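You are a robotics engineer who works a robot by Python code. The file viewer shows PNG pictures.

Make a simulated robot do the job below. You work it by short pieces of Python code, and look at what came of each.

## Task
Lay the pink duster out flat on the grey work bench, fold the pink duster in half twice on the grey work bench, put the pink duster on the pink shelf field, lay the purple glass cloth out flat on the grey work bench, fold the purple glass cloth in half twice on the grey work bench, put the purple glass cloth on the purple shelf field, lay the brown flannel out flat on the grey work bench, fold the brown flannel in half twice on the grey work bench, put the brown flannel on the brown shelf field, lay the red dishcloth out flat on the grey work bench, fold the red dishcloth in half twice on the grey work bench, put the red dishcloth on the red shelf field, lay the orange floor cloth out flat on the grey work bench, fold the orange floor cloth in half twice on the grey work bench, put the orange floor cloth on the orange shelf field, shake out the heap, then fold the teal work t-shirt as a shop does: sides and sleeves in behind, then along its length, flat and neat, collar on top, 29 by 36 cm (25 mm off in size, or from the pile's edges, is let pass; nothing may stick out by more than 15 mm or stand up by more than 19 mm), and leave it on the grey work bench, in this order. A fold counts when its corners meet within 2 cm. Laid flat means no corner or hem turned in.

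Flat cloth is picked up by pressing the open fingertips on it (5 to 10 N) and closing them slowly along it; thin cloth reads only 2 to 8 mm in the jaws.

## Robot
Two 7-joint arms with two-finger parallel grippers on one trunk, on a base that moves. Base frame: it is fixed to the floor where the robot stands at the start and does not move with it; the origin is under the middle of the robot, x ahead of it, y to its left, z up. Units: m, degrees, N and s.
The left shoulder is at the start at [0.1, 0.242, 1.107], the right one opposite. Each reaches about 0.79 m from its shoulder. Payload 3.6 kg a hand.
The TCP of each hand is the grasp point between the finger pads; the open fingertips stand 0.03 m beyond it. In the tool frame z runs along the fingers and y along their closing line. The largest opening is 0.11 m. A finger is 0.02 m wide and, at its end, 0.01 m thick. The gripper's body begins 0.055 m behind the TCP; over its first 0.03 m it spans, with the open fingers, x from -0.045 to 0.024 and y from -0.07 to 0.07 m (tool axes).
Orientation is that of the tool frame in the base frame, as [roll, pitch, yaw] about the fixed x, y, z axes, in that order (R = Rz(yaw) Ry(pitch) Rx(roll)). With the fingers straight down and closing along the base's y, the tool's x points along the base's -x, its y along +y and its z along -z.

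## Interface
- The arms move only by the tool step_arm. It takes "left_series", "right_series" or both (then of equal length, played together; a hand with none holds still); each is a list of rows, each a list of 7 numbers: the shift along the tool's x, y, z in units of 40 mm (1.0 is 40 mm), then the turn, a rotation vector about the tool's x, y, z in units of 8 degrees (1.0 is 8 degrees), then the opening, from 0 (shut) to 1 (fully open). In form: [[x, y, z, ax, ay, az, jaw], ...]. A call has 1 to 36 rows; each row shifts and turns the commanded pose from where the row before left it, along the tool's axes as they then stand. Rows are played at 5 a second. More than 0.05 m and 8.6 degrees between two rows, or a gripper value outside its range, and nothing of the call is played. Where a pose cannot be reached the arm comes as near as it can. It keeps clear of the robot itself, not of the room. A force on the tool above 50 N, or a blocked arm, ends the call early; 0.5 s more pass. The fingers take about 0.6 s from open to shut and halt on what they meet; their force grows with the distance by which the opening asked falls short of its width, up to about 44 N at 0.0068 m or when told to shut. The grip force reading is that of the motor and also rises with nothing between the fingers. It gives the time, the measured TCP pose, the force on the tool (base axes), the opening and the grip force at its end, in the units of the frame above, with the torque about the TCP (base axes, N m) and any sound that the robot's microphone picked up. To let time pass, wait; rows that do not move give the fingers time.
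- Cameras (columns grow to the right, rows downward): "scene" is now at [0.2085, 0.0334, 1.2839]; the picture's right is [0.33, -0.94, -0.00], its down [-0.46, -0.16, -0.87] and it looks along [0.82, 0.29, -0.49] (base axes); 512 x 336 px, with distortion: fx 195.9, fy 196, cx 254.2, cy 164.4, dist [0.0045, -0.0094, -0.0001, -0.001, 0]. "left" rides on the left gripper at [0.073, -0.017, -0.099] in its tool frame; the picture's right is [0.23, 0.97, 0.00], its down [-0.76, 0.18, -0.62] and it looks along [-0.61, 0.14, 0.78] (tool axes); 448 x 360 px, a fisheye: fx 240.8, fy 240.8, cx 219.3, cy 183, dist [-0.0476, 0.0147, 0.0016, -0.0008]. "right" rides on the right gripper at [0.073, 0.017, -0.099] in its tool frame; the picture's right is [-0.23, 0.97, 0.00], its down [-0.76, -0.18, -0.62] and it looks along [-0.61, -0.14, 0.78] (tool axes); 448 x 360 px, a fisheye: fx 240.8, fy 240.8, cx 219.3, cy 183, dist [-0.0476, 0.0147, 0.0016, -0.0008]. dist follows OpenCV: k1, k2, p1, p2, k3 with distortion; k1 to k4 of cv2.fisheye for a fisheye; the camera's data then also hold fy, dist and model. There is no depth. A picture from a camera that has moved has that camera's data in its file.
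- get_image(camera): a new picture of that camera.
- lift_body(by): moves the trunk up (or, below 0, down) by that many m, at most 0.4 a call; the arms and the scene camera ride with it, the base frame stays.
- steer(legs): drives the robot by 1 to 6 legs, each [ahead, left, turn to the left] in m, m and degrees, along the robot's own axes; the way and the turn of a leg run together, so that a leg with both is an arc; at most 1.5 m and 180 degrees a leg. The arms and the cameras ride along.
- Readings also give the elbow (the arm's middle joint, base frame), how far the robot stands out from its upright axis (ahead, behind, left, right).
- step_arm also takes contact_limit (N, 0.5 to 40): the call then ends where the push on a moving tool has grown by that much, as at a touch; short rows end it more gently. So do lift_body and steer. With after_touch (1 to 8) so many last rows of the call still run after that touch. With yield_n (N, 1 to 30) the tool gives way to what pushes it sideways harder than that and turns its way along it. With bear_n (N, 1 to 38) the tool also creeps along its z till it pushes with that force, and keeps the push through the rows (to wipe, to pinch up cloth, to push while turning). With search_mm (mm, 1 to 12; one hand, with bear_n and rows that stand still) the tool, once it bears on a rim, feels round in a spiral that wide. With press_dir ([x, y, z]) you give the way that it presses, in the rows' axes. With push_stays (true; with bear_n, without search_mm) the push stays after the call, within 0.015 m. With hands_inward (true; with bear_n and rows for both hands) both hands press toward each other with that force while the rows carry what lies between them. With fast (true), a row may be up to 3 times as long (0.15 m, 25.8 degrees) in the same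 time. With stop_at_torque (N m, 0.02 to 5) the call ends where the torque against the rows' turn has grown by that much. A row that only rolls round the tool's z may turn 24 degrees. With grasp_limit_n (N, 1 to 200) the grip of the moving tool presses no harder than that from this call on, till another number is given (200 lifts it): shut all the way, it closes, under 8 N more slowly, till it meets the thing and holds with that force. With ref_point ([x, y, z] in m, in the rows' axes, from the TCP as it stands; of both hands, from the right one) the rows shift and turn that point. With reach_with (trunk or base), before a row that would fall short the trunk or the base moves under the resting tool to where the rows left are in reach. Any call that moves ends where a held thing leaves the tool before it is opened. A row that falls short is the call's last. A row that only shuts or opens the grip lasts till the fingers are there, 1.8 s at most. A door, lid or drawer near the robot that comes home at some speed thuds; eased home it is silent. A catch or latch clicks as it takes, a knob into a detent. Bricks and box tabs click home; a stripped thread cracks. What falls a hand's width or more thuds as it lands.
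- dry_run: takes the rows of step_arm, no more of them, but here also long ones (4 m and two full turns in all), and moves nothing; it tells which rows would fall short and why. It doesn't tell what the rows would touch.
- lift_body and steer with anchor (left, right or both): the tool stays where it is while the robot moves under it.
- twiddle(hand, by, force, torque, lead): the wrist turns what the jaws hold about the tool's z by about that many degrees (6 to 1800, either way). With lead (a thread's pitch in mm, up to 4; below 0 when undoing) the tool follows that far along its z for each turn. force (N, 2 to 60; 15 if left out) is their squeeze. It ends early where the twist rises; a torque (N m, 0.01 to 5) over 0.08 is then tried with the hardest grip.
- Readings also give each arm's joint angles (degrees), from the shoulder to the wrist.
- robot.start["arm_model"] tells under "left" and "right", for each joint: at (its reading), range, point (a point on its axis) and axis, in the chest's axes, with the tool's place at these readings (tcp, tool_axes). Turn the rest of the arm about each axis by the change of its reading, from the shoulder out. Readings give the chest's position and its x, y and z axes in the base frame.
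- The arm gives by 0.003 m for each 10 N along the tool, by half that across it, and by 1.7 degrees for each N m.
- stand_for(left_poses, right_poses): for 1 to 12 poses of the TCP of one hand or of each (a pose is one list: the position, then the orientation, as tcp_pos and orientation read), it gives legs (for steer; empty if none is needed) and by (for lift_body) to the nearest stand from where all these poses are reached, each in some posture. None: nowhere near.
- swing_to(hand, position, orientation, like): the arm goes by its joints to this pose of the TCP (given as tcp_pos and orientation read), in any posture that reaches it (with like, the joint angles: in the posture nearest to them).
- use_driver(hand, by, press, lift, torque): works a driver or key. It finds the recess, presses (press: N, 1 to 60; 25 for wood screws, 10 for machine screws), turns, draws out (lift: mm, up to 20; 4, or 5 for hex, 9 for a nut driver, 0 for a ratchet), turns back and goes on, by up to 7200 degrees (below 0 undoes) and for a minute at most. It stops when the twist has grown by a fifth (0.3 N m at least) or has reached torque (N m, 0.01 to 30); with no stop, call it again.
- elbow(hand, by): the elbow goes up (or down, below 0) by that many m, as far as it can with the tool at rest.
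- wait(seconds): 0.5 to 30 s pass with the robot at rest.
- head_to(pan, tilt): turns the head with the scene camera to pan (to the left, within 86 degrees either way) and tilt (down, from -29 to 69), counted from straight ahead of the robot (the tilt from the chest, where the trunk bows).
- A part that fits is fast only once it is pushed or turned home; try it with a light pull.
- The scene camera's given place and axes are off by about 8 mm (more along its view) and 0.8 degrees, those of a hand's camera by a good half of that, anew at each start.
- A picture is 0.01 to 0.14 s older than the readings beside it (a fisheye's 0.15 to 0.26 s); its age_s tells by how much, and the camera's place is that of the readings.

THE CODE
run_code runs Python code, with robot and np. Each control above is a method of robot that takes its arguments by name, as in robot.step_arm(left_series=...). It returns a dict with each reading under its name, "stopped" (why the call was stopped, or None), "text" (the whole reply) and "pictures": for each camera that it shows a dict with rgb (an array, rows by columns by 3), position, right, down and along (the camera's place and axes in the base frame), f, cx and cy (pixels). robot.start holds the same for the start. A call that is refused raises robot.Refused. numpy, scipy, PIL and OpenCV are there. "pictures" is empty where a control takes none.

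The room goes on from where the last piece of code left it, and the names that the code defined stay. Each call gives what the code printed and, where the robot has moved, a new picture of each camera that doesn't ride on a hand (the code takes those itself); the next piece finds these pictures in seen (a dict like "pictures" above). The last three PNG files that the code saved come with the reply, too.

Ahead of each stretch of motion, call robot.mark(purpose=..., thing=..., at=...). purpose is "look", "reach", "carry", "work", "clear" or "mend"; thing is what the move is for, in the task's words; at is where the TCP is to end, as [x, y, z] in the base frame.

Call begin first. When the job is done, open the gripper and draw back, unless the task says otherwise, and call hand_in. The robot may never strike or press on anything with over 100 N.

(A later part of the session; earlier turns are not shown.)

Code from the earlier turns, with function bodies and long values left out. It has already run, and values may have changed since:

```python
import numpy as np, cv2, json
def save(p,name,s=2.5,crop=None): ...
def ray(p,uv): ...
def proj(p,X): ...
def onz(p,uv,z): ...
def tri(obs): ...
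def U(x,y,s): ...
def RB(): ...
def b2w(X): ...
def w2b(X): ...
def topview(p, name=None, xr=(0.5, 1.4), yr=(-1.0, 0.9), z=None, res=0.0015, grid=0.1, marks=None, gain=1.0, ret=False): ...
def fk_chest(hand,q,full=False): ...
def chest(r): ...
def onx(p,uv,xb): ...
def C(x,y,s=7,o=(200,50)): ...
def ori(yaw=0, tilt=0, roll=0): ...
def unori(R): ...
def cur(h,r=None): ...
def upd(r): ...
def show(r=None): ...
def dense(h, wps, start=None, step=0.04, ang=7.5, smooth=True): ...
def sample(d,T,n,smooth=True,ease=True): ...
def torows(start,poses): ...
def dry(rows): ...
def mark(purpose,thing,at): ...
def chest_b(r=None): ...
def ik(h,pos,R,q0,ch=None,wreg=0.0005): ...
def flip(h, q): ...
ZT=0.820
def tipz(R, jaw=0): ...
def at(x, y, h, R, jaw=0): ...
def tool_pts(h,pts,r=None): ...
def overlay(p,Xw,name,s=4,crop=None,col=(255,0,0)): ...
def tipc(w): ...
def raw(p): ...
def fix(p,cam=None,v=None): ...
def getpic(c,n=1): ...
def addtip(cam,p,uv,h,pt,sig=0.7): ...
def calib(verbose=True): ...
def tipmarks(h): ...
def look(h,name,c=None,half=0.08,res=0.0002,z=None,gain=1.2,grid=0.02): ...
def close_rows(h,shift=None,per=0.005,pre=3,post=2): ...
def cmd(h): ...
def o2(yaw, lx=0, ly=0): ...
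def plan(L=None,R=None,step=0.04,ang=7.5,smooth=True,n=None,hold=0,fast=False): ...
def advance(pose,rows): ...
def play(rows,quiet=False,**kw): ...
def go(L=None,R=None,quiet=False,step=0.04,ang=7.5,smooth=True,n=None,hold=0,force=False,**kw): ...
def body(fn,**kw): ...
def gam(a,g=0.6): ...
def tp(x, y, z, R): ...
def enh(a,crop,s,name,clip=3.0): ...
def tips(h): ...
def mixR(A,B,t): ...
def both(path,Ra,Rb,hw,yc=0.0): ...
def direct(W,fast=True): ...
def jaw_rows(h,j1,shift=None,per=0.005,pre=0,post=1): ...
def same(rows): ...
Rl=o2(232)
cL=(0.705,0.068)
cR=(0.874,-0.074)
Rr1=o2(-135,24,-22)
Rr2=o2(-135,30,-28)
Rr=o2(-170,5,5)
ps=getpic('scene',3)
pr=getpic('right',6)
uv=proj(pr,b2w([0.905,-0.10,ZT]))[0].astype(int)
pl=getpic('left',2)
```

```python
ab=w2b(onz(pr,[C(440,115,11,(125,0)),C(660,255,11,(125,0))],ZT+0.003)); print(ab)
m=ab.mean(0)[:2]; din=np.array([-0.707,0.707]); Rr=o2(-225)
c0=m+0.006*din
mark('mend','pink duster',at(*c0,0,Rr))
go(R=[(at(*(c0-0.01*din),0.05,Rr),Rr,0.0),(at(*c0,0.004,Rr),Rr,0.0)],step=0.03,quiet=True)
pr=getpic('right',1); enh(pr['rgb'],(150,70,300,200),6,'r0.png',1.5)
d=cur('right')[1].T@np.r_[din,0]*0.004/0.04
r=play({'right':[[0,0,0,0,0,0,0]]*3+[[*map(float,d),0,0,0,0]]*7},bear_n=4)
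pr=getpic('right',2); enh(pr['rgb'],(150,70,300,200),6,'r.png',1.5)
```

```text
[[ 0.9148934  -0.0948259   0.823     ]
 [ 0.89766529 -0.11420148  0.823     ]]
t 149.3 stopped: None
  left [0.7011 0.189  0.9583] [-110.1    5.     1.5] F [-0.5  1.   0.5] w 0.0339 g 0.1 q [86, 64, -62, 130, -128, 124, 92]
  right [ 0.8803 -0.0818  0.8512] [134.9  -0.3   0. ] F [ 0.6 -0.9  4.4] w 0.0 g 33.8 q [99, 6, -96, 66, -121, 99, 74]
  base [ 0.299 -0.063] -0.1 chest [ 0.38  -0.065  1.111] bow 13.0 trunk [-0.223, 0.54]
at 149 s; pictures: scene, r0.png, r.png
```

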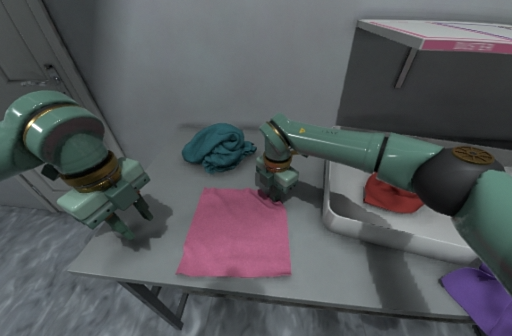

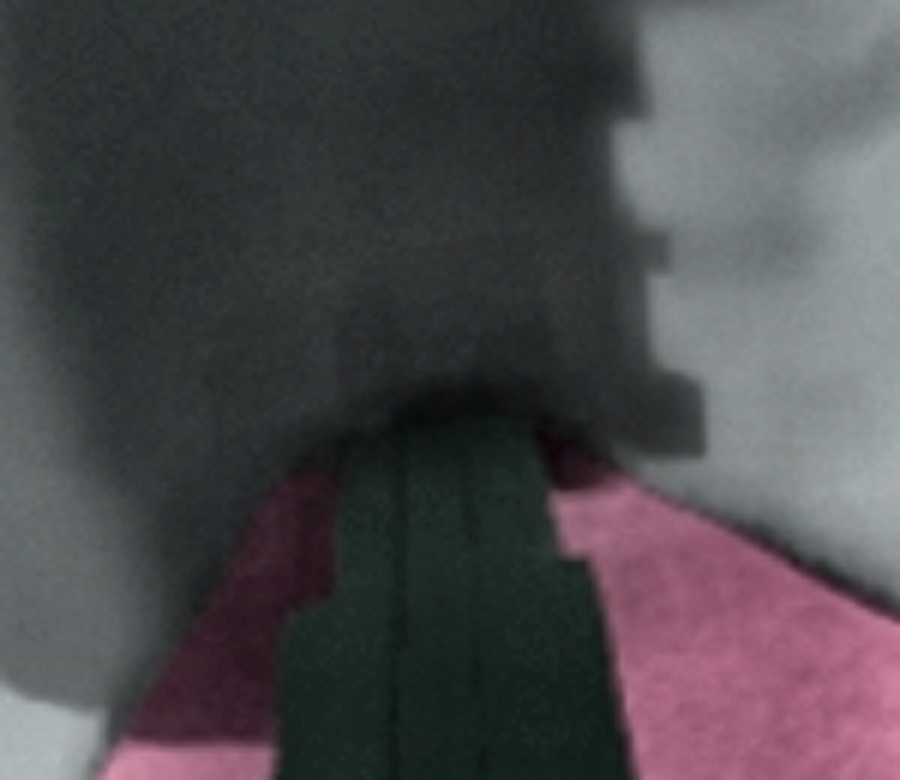

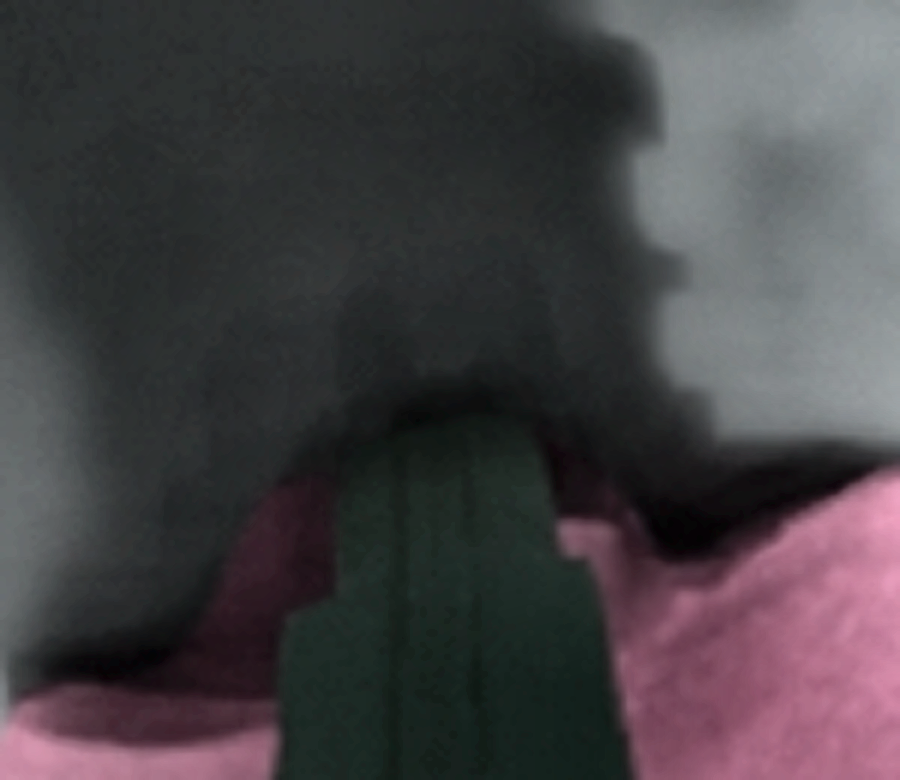

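```python
r=play({'right':[[*map(float,-d*1.4),0,0,0,0]]*5},bear_n=3,quiet=True)
Rr=o2(-225,-14,14)
r=go(R=[(tp(0.885,-0.085,ZT+0.035,Rr),Rr,0.5)],step=0.02,hold=1)
pr=getpic('right',4); uv=proj(pr,b2w([0.905,-0.10,ZT]))[0].astype(int); print(uv); enh(pr['rgb'],(uv[0]-55,max(0,uv[1]-45),uv[0]+55,uv[1]+45),9,'r.png',3)
```

```text
t 151.9 stopped: None
  left [0.7013 0.189  0.9583] [-110.1    5.     1.5] F [-0.5  0.5  0.7] w 0.0339 g 0.1 q [86, 64, -62, 130, -128, 124, 92]
  right [ 0.8924 -0.0933  0.8838] [135.   19.9  -0.3] F [-0.3  0.8 -0.2] w 0.0544 g 0.0 q [98, 8, -90, 52, -107, 105, 55]
  base [ 0.299 -0.063] -0.1 chest [ 0.38  -0.065  1.111] bow 13.0 trunk [-0.223, 0.54]
[207  93]
at 152 s; pictures: scene, r.png
```

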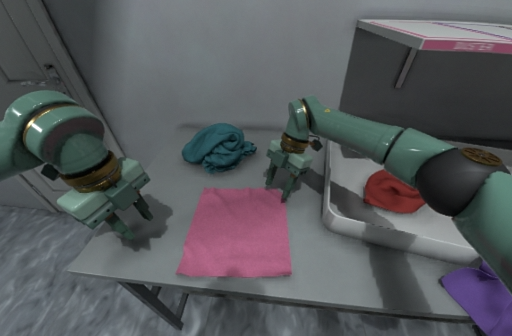

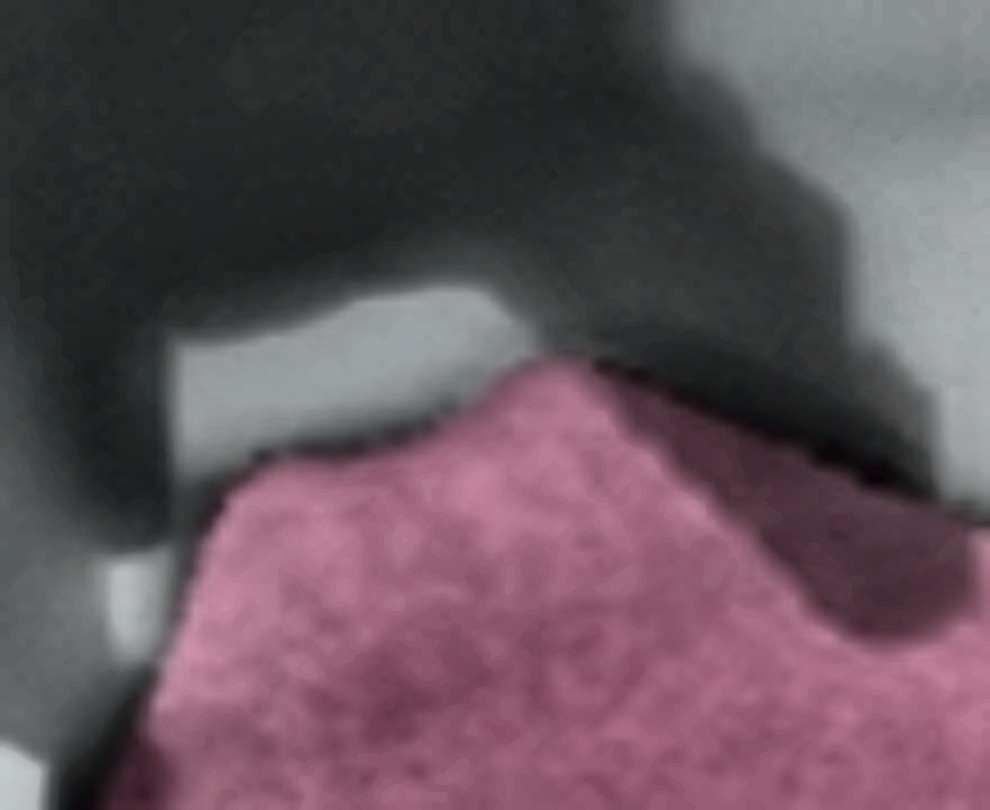

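```python
Rr=o2(-225); j=0.034/0.11; cR=(0.879,-0.076)
go(R=[(at(*cR,0.02,Rr),Rr,j),(at(*cR,0.002,Rr),Rr,j)],step=0.02,quiet=True)
r=play({'right':jaw_rows('right',0.03,pre=2,post=1)},bear_n=5,quiet=True)
Rr1=o2(-225,14,-14)
r=go(R=[(tp(0.872,-0.069,ZT+0.04,Rr1),Rr1,None)],step=0.02,hold=3)
pr=getpic('right',2); enh(pr['rgb'],(150,60,300,200),7,'r.png',2)
ps=getpic('scene',3); enh(ps['rgb'],(220,150,320,240),10,'s.png',1.5)
pl=getpic('left',3); uv=proj(pl,b2w([0.89,-0.09,ZT+0.03]))[0].astype(int); enh(pl['rgb'],(uv[0]-45,uv[1]-45,uv[0]+45,uv[1]+45),10,'l.png',2)
```

```text
t 157.8 stopped: None
  left [0.7013 0.189  0.9583] [-110.1    5.     1.5] F [-0.3 -0.2 -0.5] w 0.0339 g 0.1 q [86, 64, -62, 130, -128, 124, 92]
  right [ 0.8655 -0.0629  0.8876] [135.2 -19.7   0.2] F [-0.6  0.7 -0.2] w 0.0024 g 0.0 q [109, 0, -105, 75, -131, 105, 87]
  base [ 0.299 -0.063] -0.1 chest [ 0.38  -0.065  1.111] bow 13.0 trunk [-0.223, 0.54]
at 158 s; pictures: scene, r.png, s.png, l.png
```

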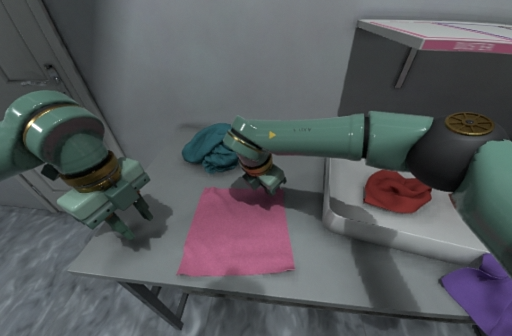

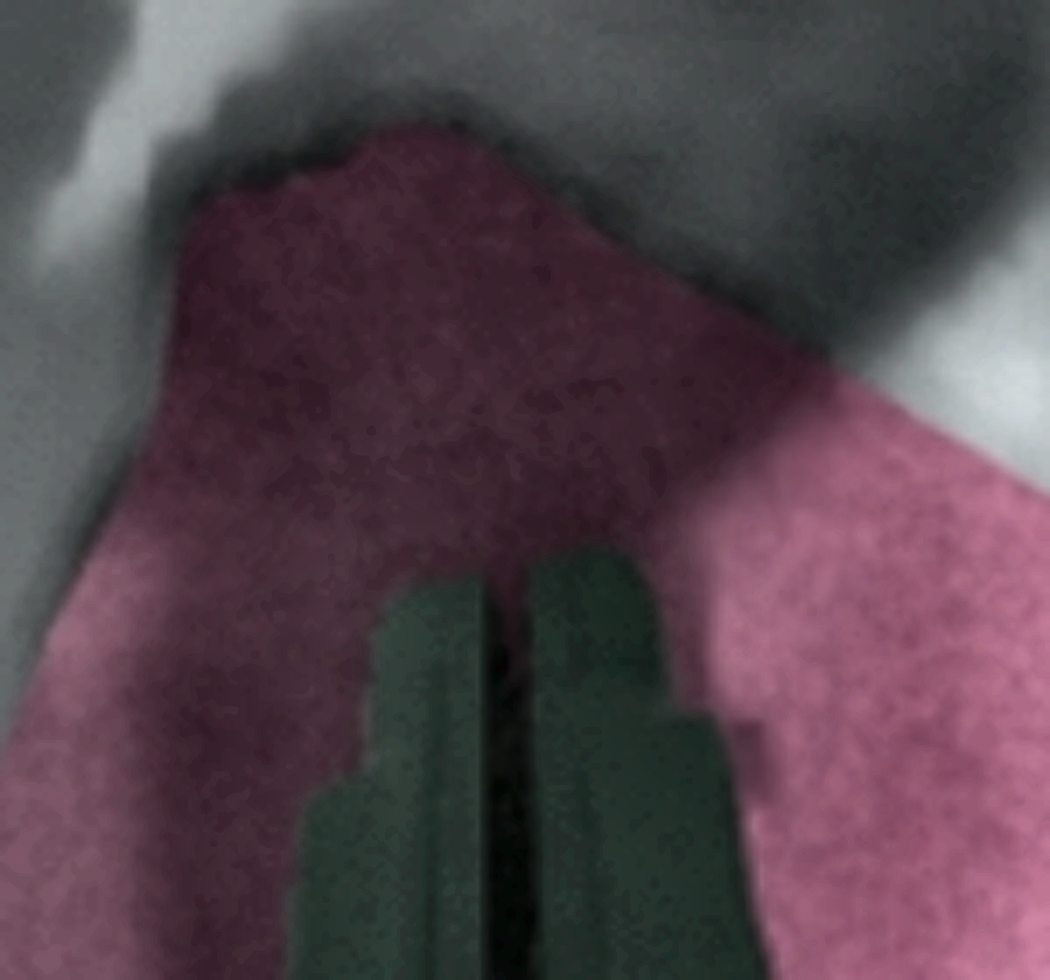

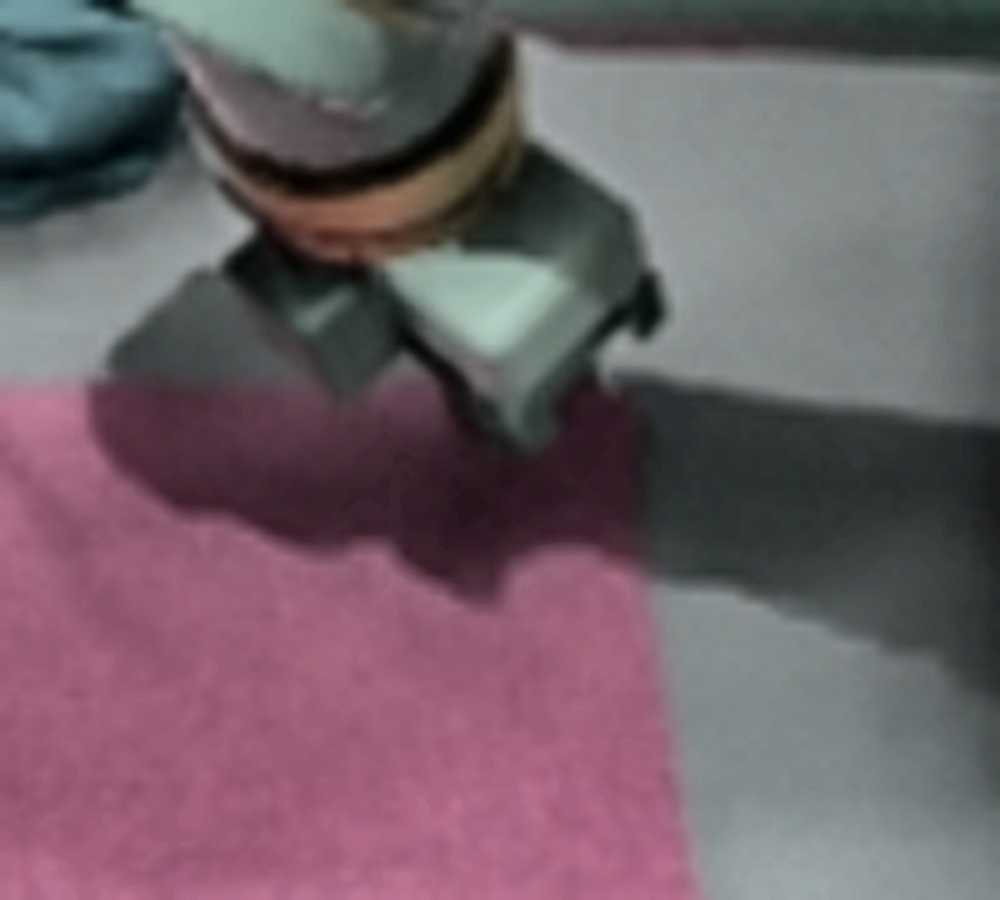

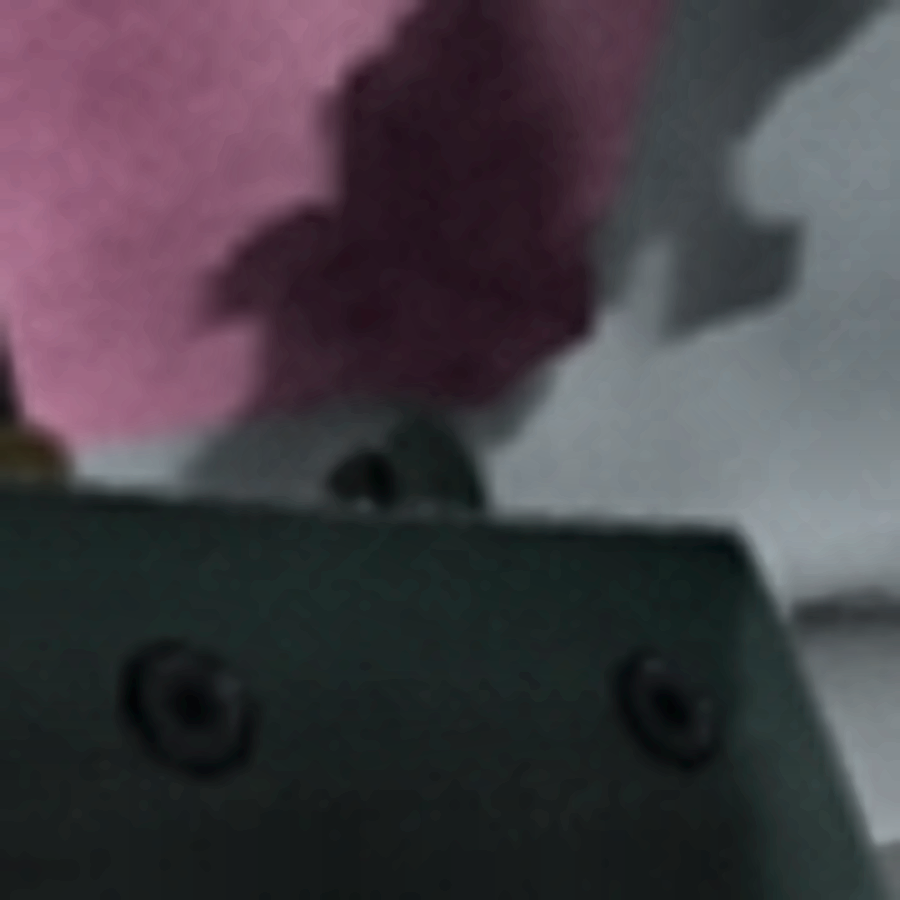

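```python
j=0.05/0.11; cR=(0.876,-0.073)
go(R=[(at(*cR,0.02,Rr),Rr,j),(at(*cR,0.002,Rr),Rr,j)],step=0.02,quiet=True)
r=play({'right':jaw_rows('right',0.0,pre=3,post=2)},bear_n=7)
pr=getpic('right',2); enh(pr['rgb'],(140,40,310,200),6,'r.png',2)
```

```text
t 162.3 stopped: None
  left [0.7011 0.1892 0.9582] [-110.1    5.     1.5] F [0.8 0.5 0.5] w 0.0339 g 0.0 q [86, 64, -62, 130, -128, 124, 92]
  right [ 0.876  -0.0737  0.8506] [ 1.353e+02  1.000e-01 -2.000e-01] F [0.3 0.8 5.9] w 0.0021 g 44.1 q [100, 6, -97, 67, -120, 98, 76]
  base [ 0.299 -0.063] -0.1 chest [ 0.38  -0.065  1.111] bow 13.0 trunk [-0.223, 0.54]
at 162 s; pictures: scene, r.png
```

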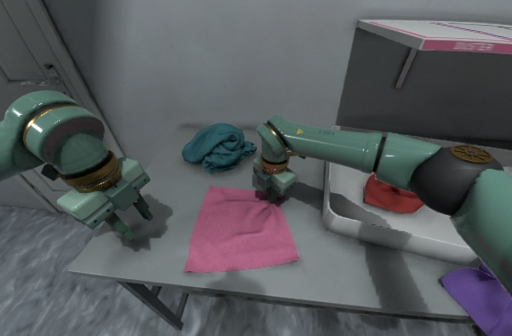

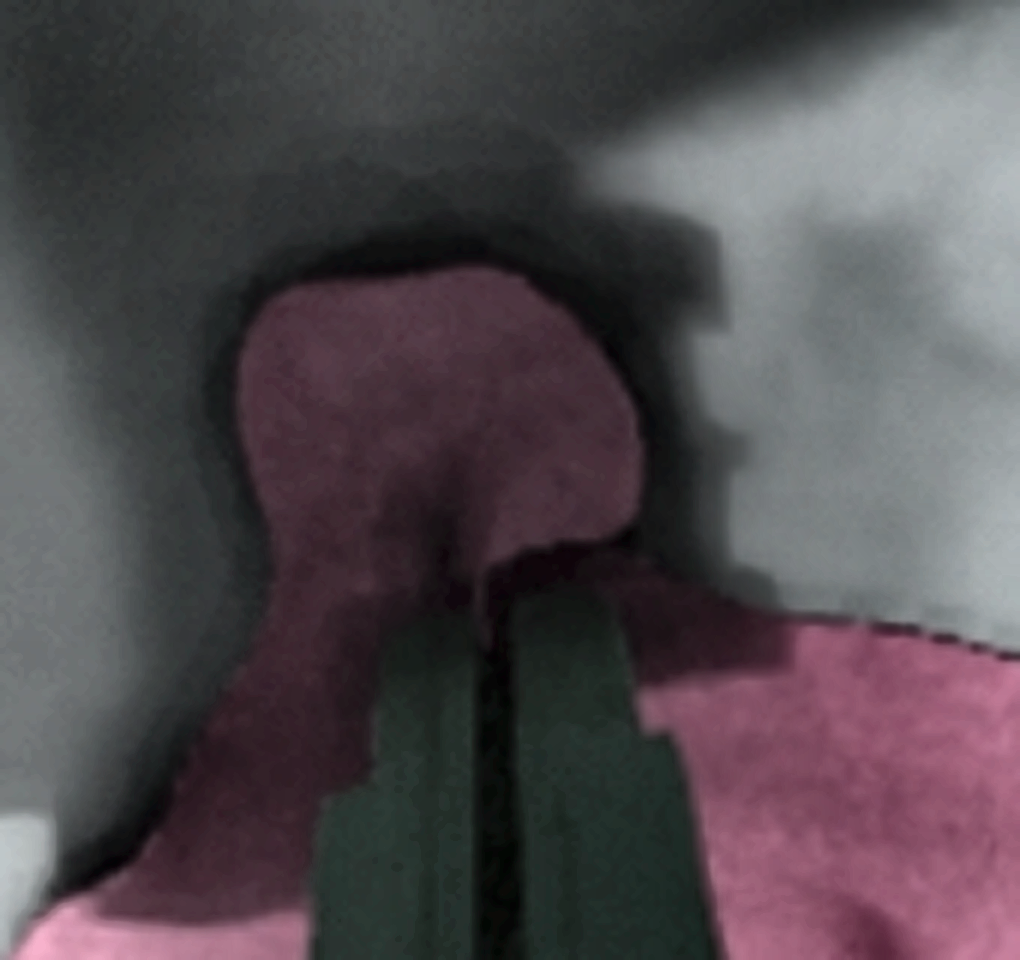

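```python
Rr1=o2(-225,8,-8)
r=go(R=[(tp(0.872,-0.069,ZT+0.04,Rr1),Rr1,None)],step=0.02,hold=4)
pr=getpic('right',2); enh(pr['rgb'],(140,40,310,200),6,'r.png',2)
ps=getpic('scene',3); enh(ps['rgb'],(220,150,320,240),10,'s.png',1.5)
```

```text
t 163.8 stopped: None
  left [0.7013 0.1889 0.9583] [-110.1    5.     1.5] F [-0.1 -0.1 -0.3] w 0.0339 g 0.0 q [86, 64, -62, 130, -128, 124, 92]
  right [ 0.8674 -0.0673  0.8876] [135.1 -11.2   0.3] F [0.3 0.2 0.1] w 0.0021 g 44.0 q [107, 3, -101, 73, -126, 103, 83]
  base [ 0.299 -0.063] -0.1 chest [ 0.38  -0.065  1.111] bow 13.0 trunk [-0.223, 0.54]
at 164 s; pictures: scene, r.png, s.png
```

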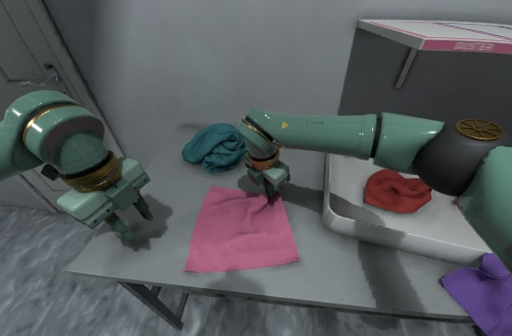

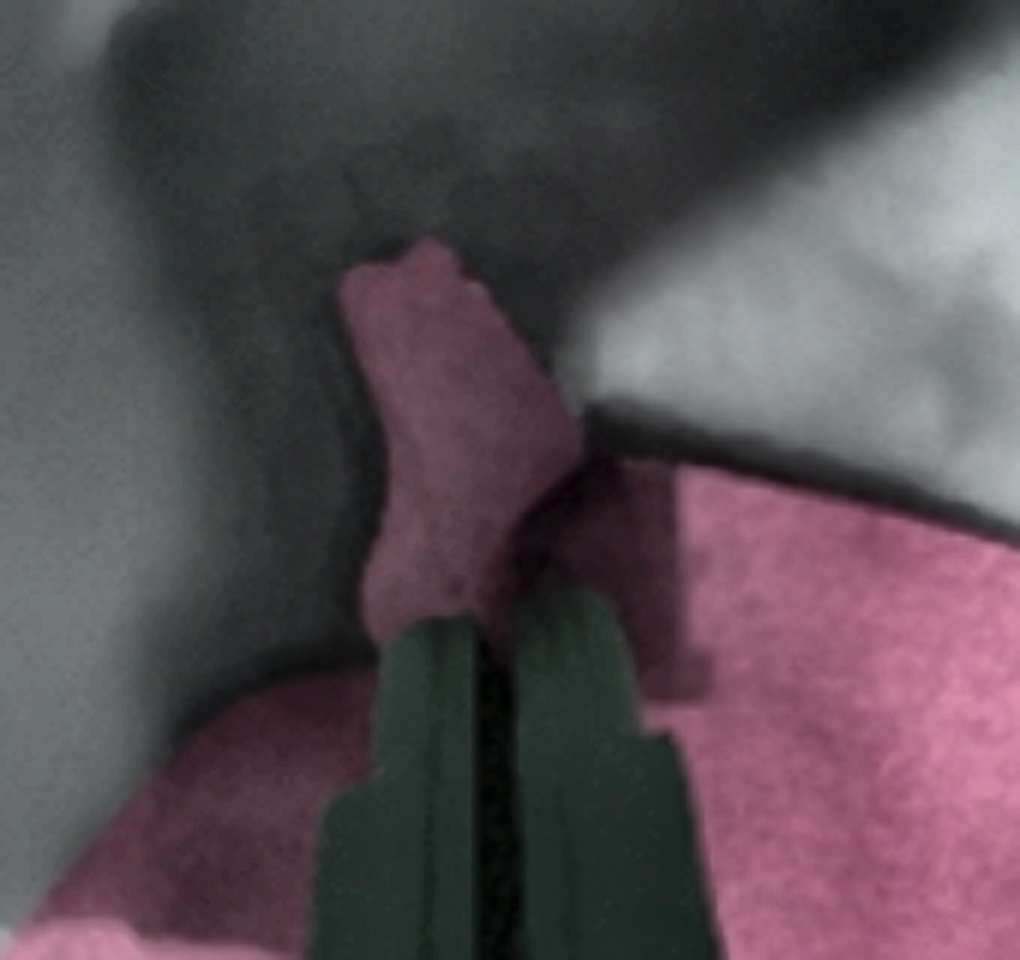

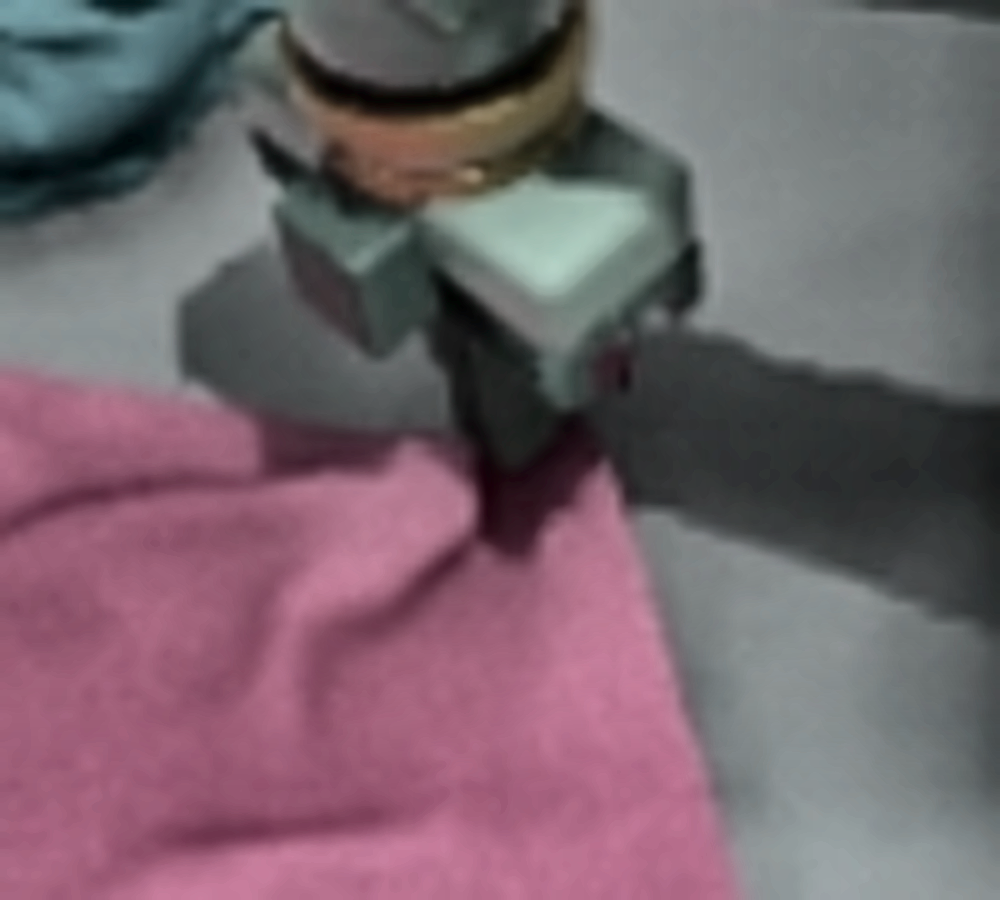

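```python
mark('look','pink duster',[0.86,0.10,0.90])
Rl=o2(275,0,-28)
r=go(L=[([0.88,0.10,0.895],Rl,0.7)],hold=1)
pl=getpic('left',4); uv=proj(pl,b2w([0.895,-0.09,ZT+0.035]))[0].astype(int); print(uv); enh(pl['rgb'],(uv[0]-50,uv[1]-45,uv[0]+50,uv[1]+45),10,'l.png',2); save(gam(pl['rgb']),'l0.png',2)
```

```text
t 165.7 stopped: None
  left [0.8817 0.0985 0.8917] [-84.3  27.9  -2.8] F [-0.2  0.1 -0.4] w 0.0772 g 0.1 q [76, 36, -55, 84, -125, 105, 102]
  right [ 0.8676 -0.0674  0.8873] [135.1 -11.1   0.3] F [ 0.3 -0.3  0.7] w 0.0021 g 44.4 q [107, 3, -101, 73, -126, 103, 83]
  base [ 0.299 -0.063] -0.1 chest [ 0.38  -0.065  1.111] bow 13.0 trunk [-0.223, 0.54]
[192 212]
at 166 s; pictures: scene, l.png, l0.png
```

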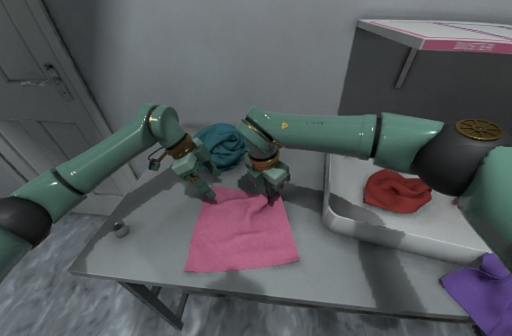

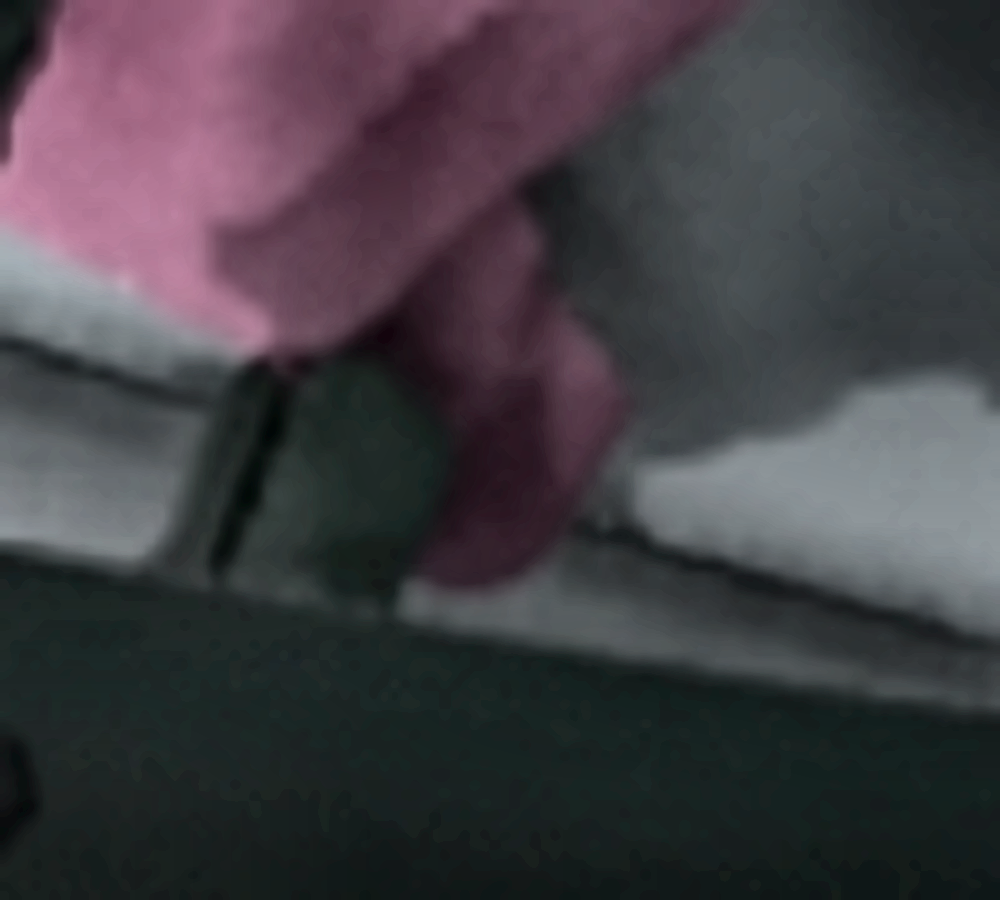

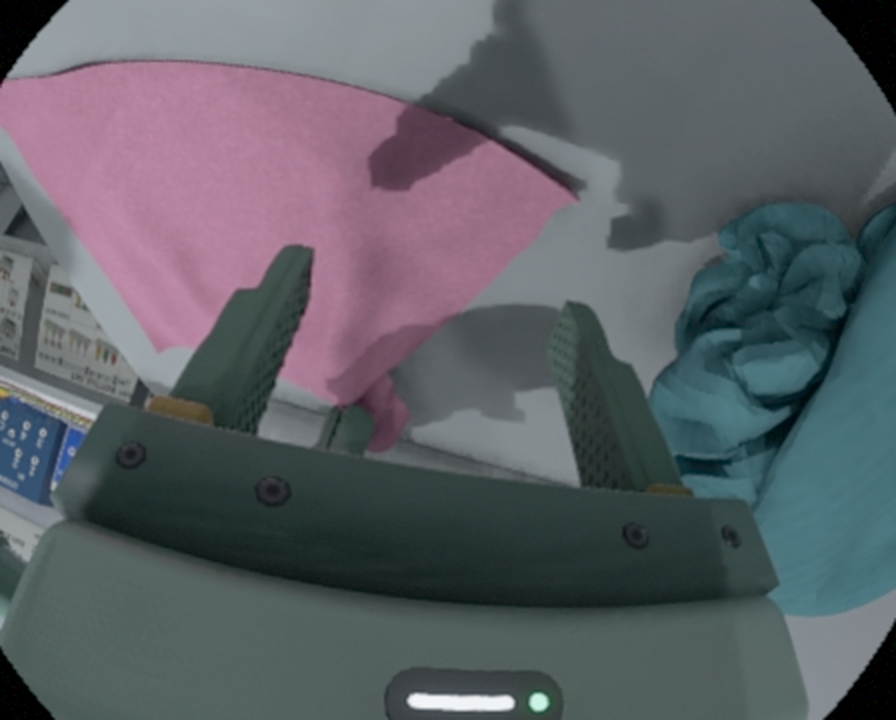

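```python
Rr1=o2(-175,18,0)
mark('mend','pink duster',[0.87,-0.06,0.91])
r=go(R=[(tp(0.875,-0.055,ZT+0.062,Rr1),Rr1,None)],step=0.02,hold=3)
pl=getpic('left',4); uv=proj(pl,b2w([0.895,-0.055,ZT+0.045]))[0].astype(int); print(uv); enh(pl['rgb'][::-1,::-1].copy(),(448-uv[0]-50,360-uv[1]-35,448-uv[0]+50,360-uv[1]+55),10,'l.png',2)
pr=getpic('right',2); enh(pr['rgb'],(140,40,310,200),6,'r.png',2)
```

```text
t 168.0 stopped: None
  left [0.8816 0.0987 0.8917] [-84.3  28.   -2.8] F [-0.4  0.1  0. ] w 0.0772 g 0.0 q [76, 36, -55, 84, -125, 105, 102]
  right [ 0.8662 -0.0556  0.9079] [-174.7  -17.5    1.6] F [-0.7  0.1  0.5] w 0.002 g 44.4 q [111, 8, -103, 86, -125, 89, 48]
  base [ 0.299 -0.063] -0.1 chest [ 0.38  -0.065  1.111] bow 13.0 trunk [-0.223, 0.54]
[196 213]
at 168 s; pictures: scene, l.png, r.png
```

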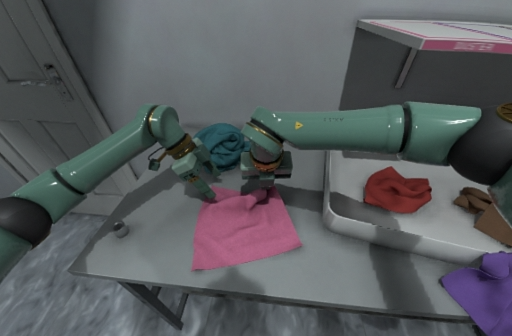

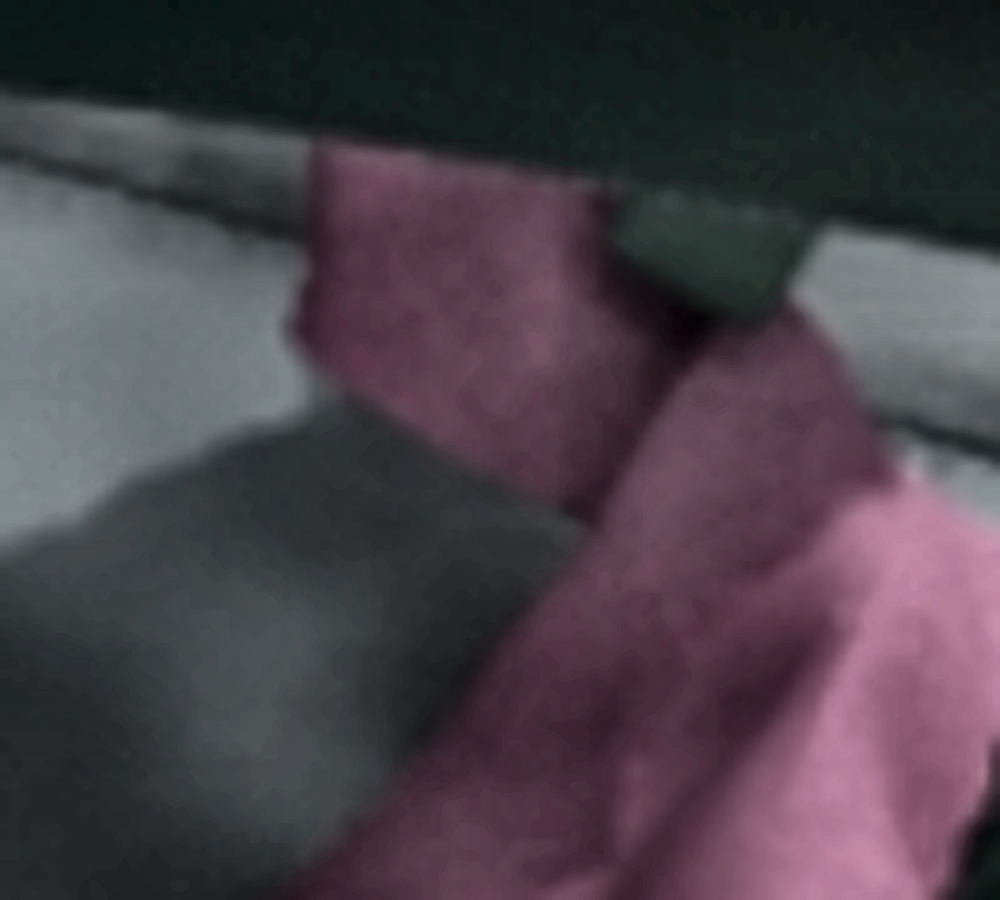

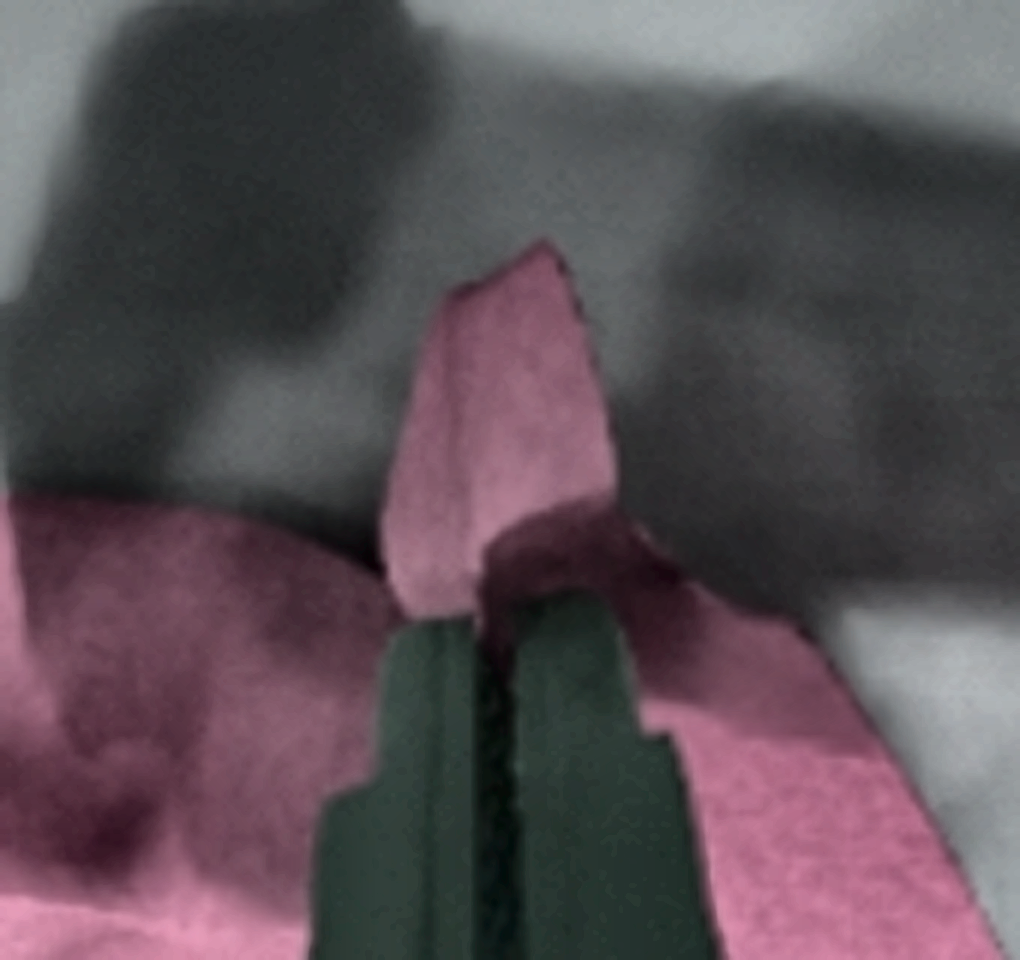

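```python
Rr1=o2(-185,10,-28)
r=go(R=[(tp(0.875,-0.065,ZT+0.05,Rr1),Rr1,None)],step=0.02,hold=3)
pl=getpic('left',4); uv=proj(pl,b2w([0.895,-0.065,ZT+0.04]))[0].astype(int); print(uv); enh(pl['rgb'][::-1,::-1].copy(),(448-uv[0]-50,360-uv[1]-35,448-uv[0]+50,360-uv[1]+55),10,'l.png',2)
pr=getpic('right',2); enh(pr['rgb'],(140,40,310,200),6,'r.png',2)
```

```text
t 169.7 stopped: None
  left [0.8816 0.0987 0.8917] [-84.3  28.   -2.8] F [-1.   0.4 -0.5] w 0.0772 g 0.0 q [76, 36, -55, 84, -125, 105, 102]
  right [ 0.8701 -0.0512  0.8927] [178.  -11.7  27.5] F [ 0.2 -0.1 -0.4] w 0.002 g 44.2 q [113, -16, -120, 55, -120, 112, 34]
  base [ 0.299 -0.063] -0.1 chest [ 0.38  -0.065  1.111] bow 13.0 trunk [-0.223, 0.54]
[195 211]
at 170 s; pictures: scene, l.png, r.png
```

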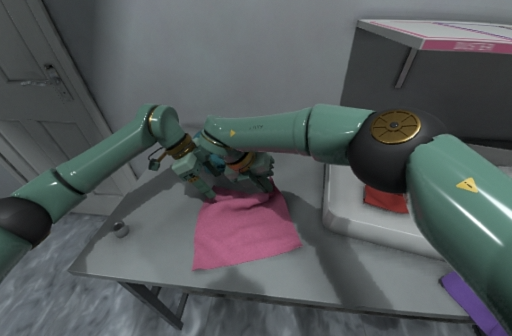

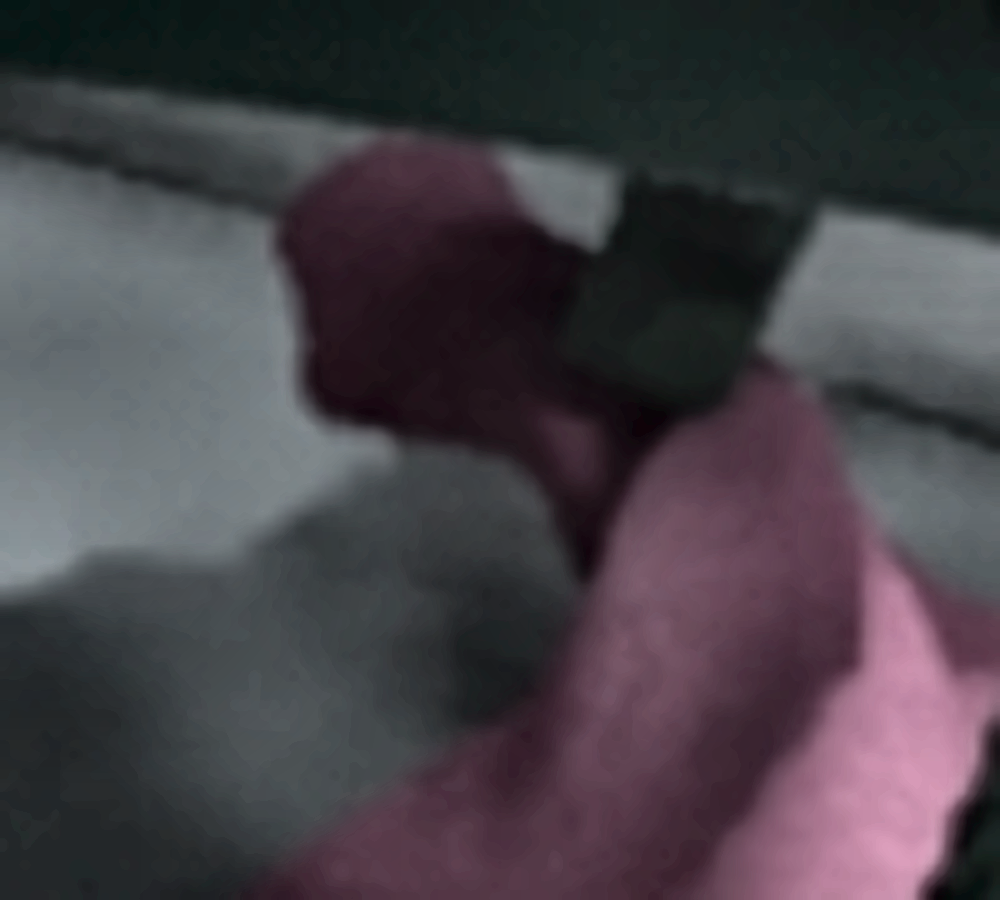

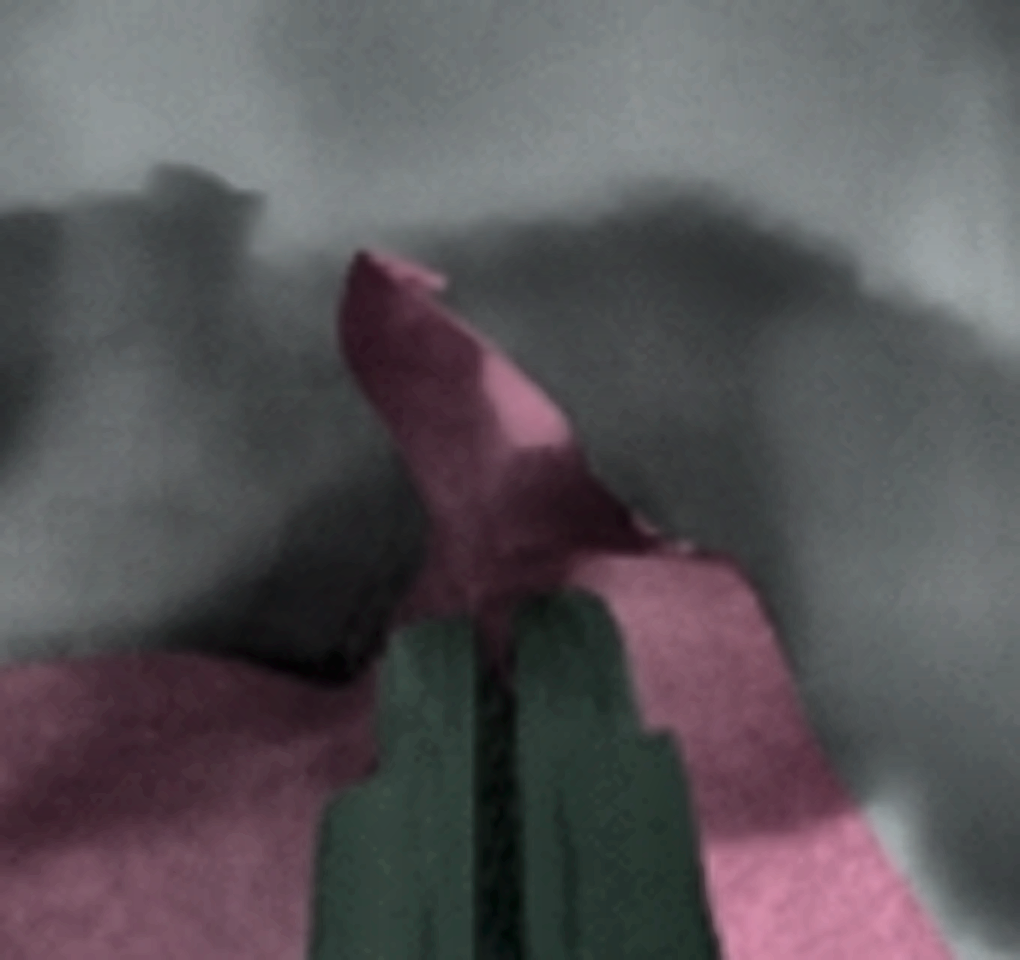

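```python
r=body('wait',seconds=6)
pr=getpic('right',3); enh(pr['rgb'],(180,60,260,150),12,'r.png',1.5)
```

```text
at 176 s; pictures: scene, r.png
```

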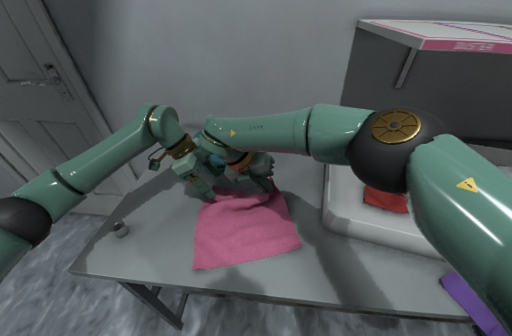

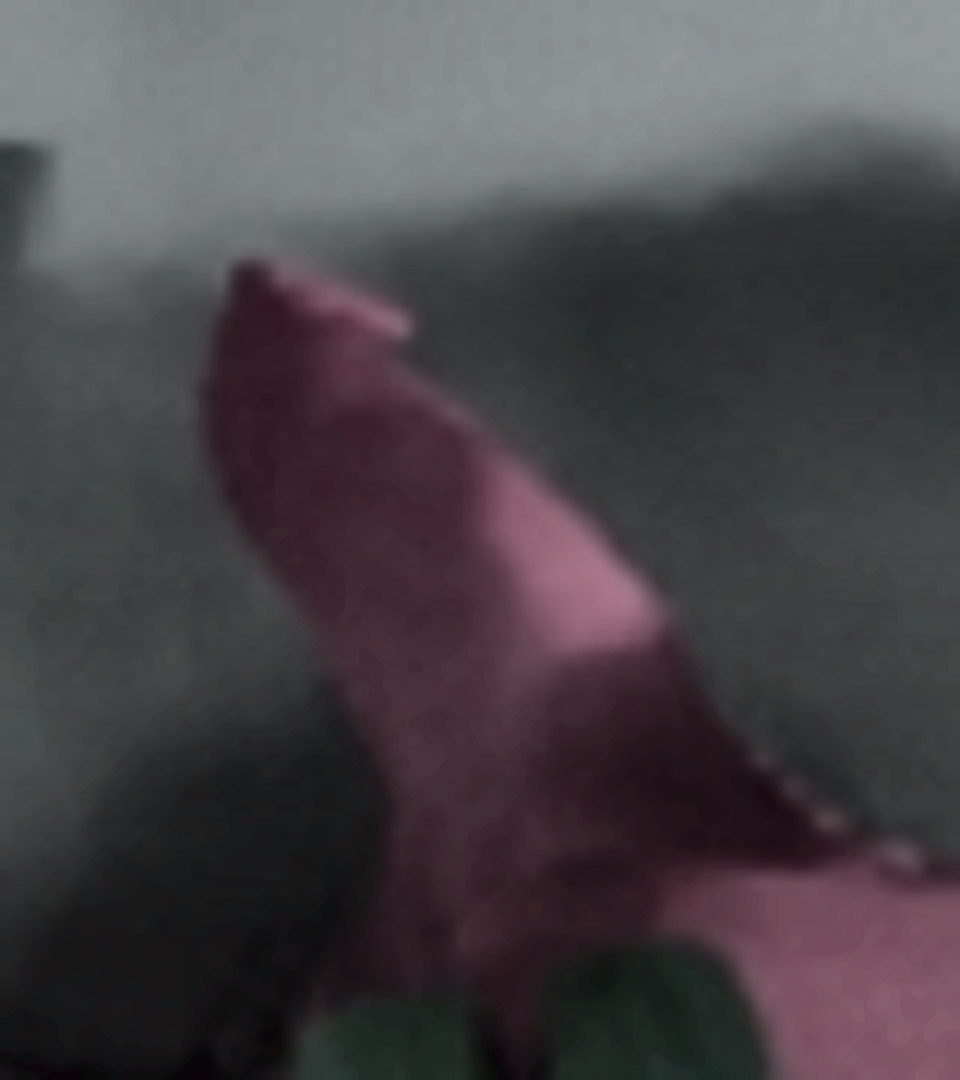

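```python
Rr1=o2(-180,5,50); Rl1=o2(270,0,-72)
mark('mend','pink duster',[0.87,0.05,0.91])
r=go(R=[(tp(0.86,-0.07,ZT+0.075,o2(-182,8,10)),o2(-182,8,10),None),(tp(0.835,-0.07,ZT+0.11,Rr1),Rr1,None)],L=[([0.87,0.11,0.92],o2(272,0,-50),0.6),(tp(0.875,0.03,ZT+0.10,Rl1),Rl1,0.55)],step=0.025,hold=2)
pl=getpic('left',3); save(gam(pl['rgb'][::-1,::-1],0.7),'l.png',2.5)
pr=getpic('right',2); save(gam(pr['rgb'],0.7),'r.png',2.5)
```

```text
t 179.6 stopped: None
  left [0.8751 0.0583 0.9259] [-89.   71.9  -0.8] F [-0.1 -0.4 -0.4] w 0.0611 g 0.2 q [56, 31, -32, 81, -96, 90, 87]
  right [ 0.832  -0.0932  0.9477] [178.   -3.9 -49.6] F [ 0.2 -0.7 -0.2] w 0.002 g 44.1 q [86, 37, -73, 101, -97, 62, 38]
  base [ 0.299 -0.063] -0.1 chest [ 0.38  -0.065  1.111] bow 13.0 trunk [-0.223, 0.54]
at 180 s; pictures: scene, l.png, r.png
```

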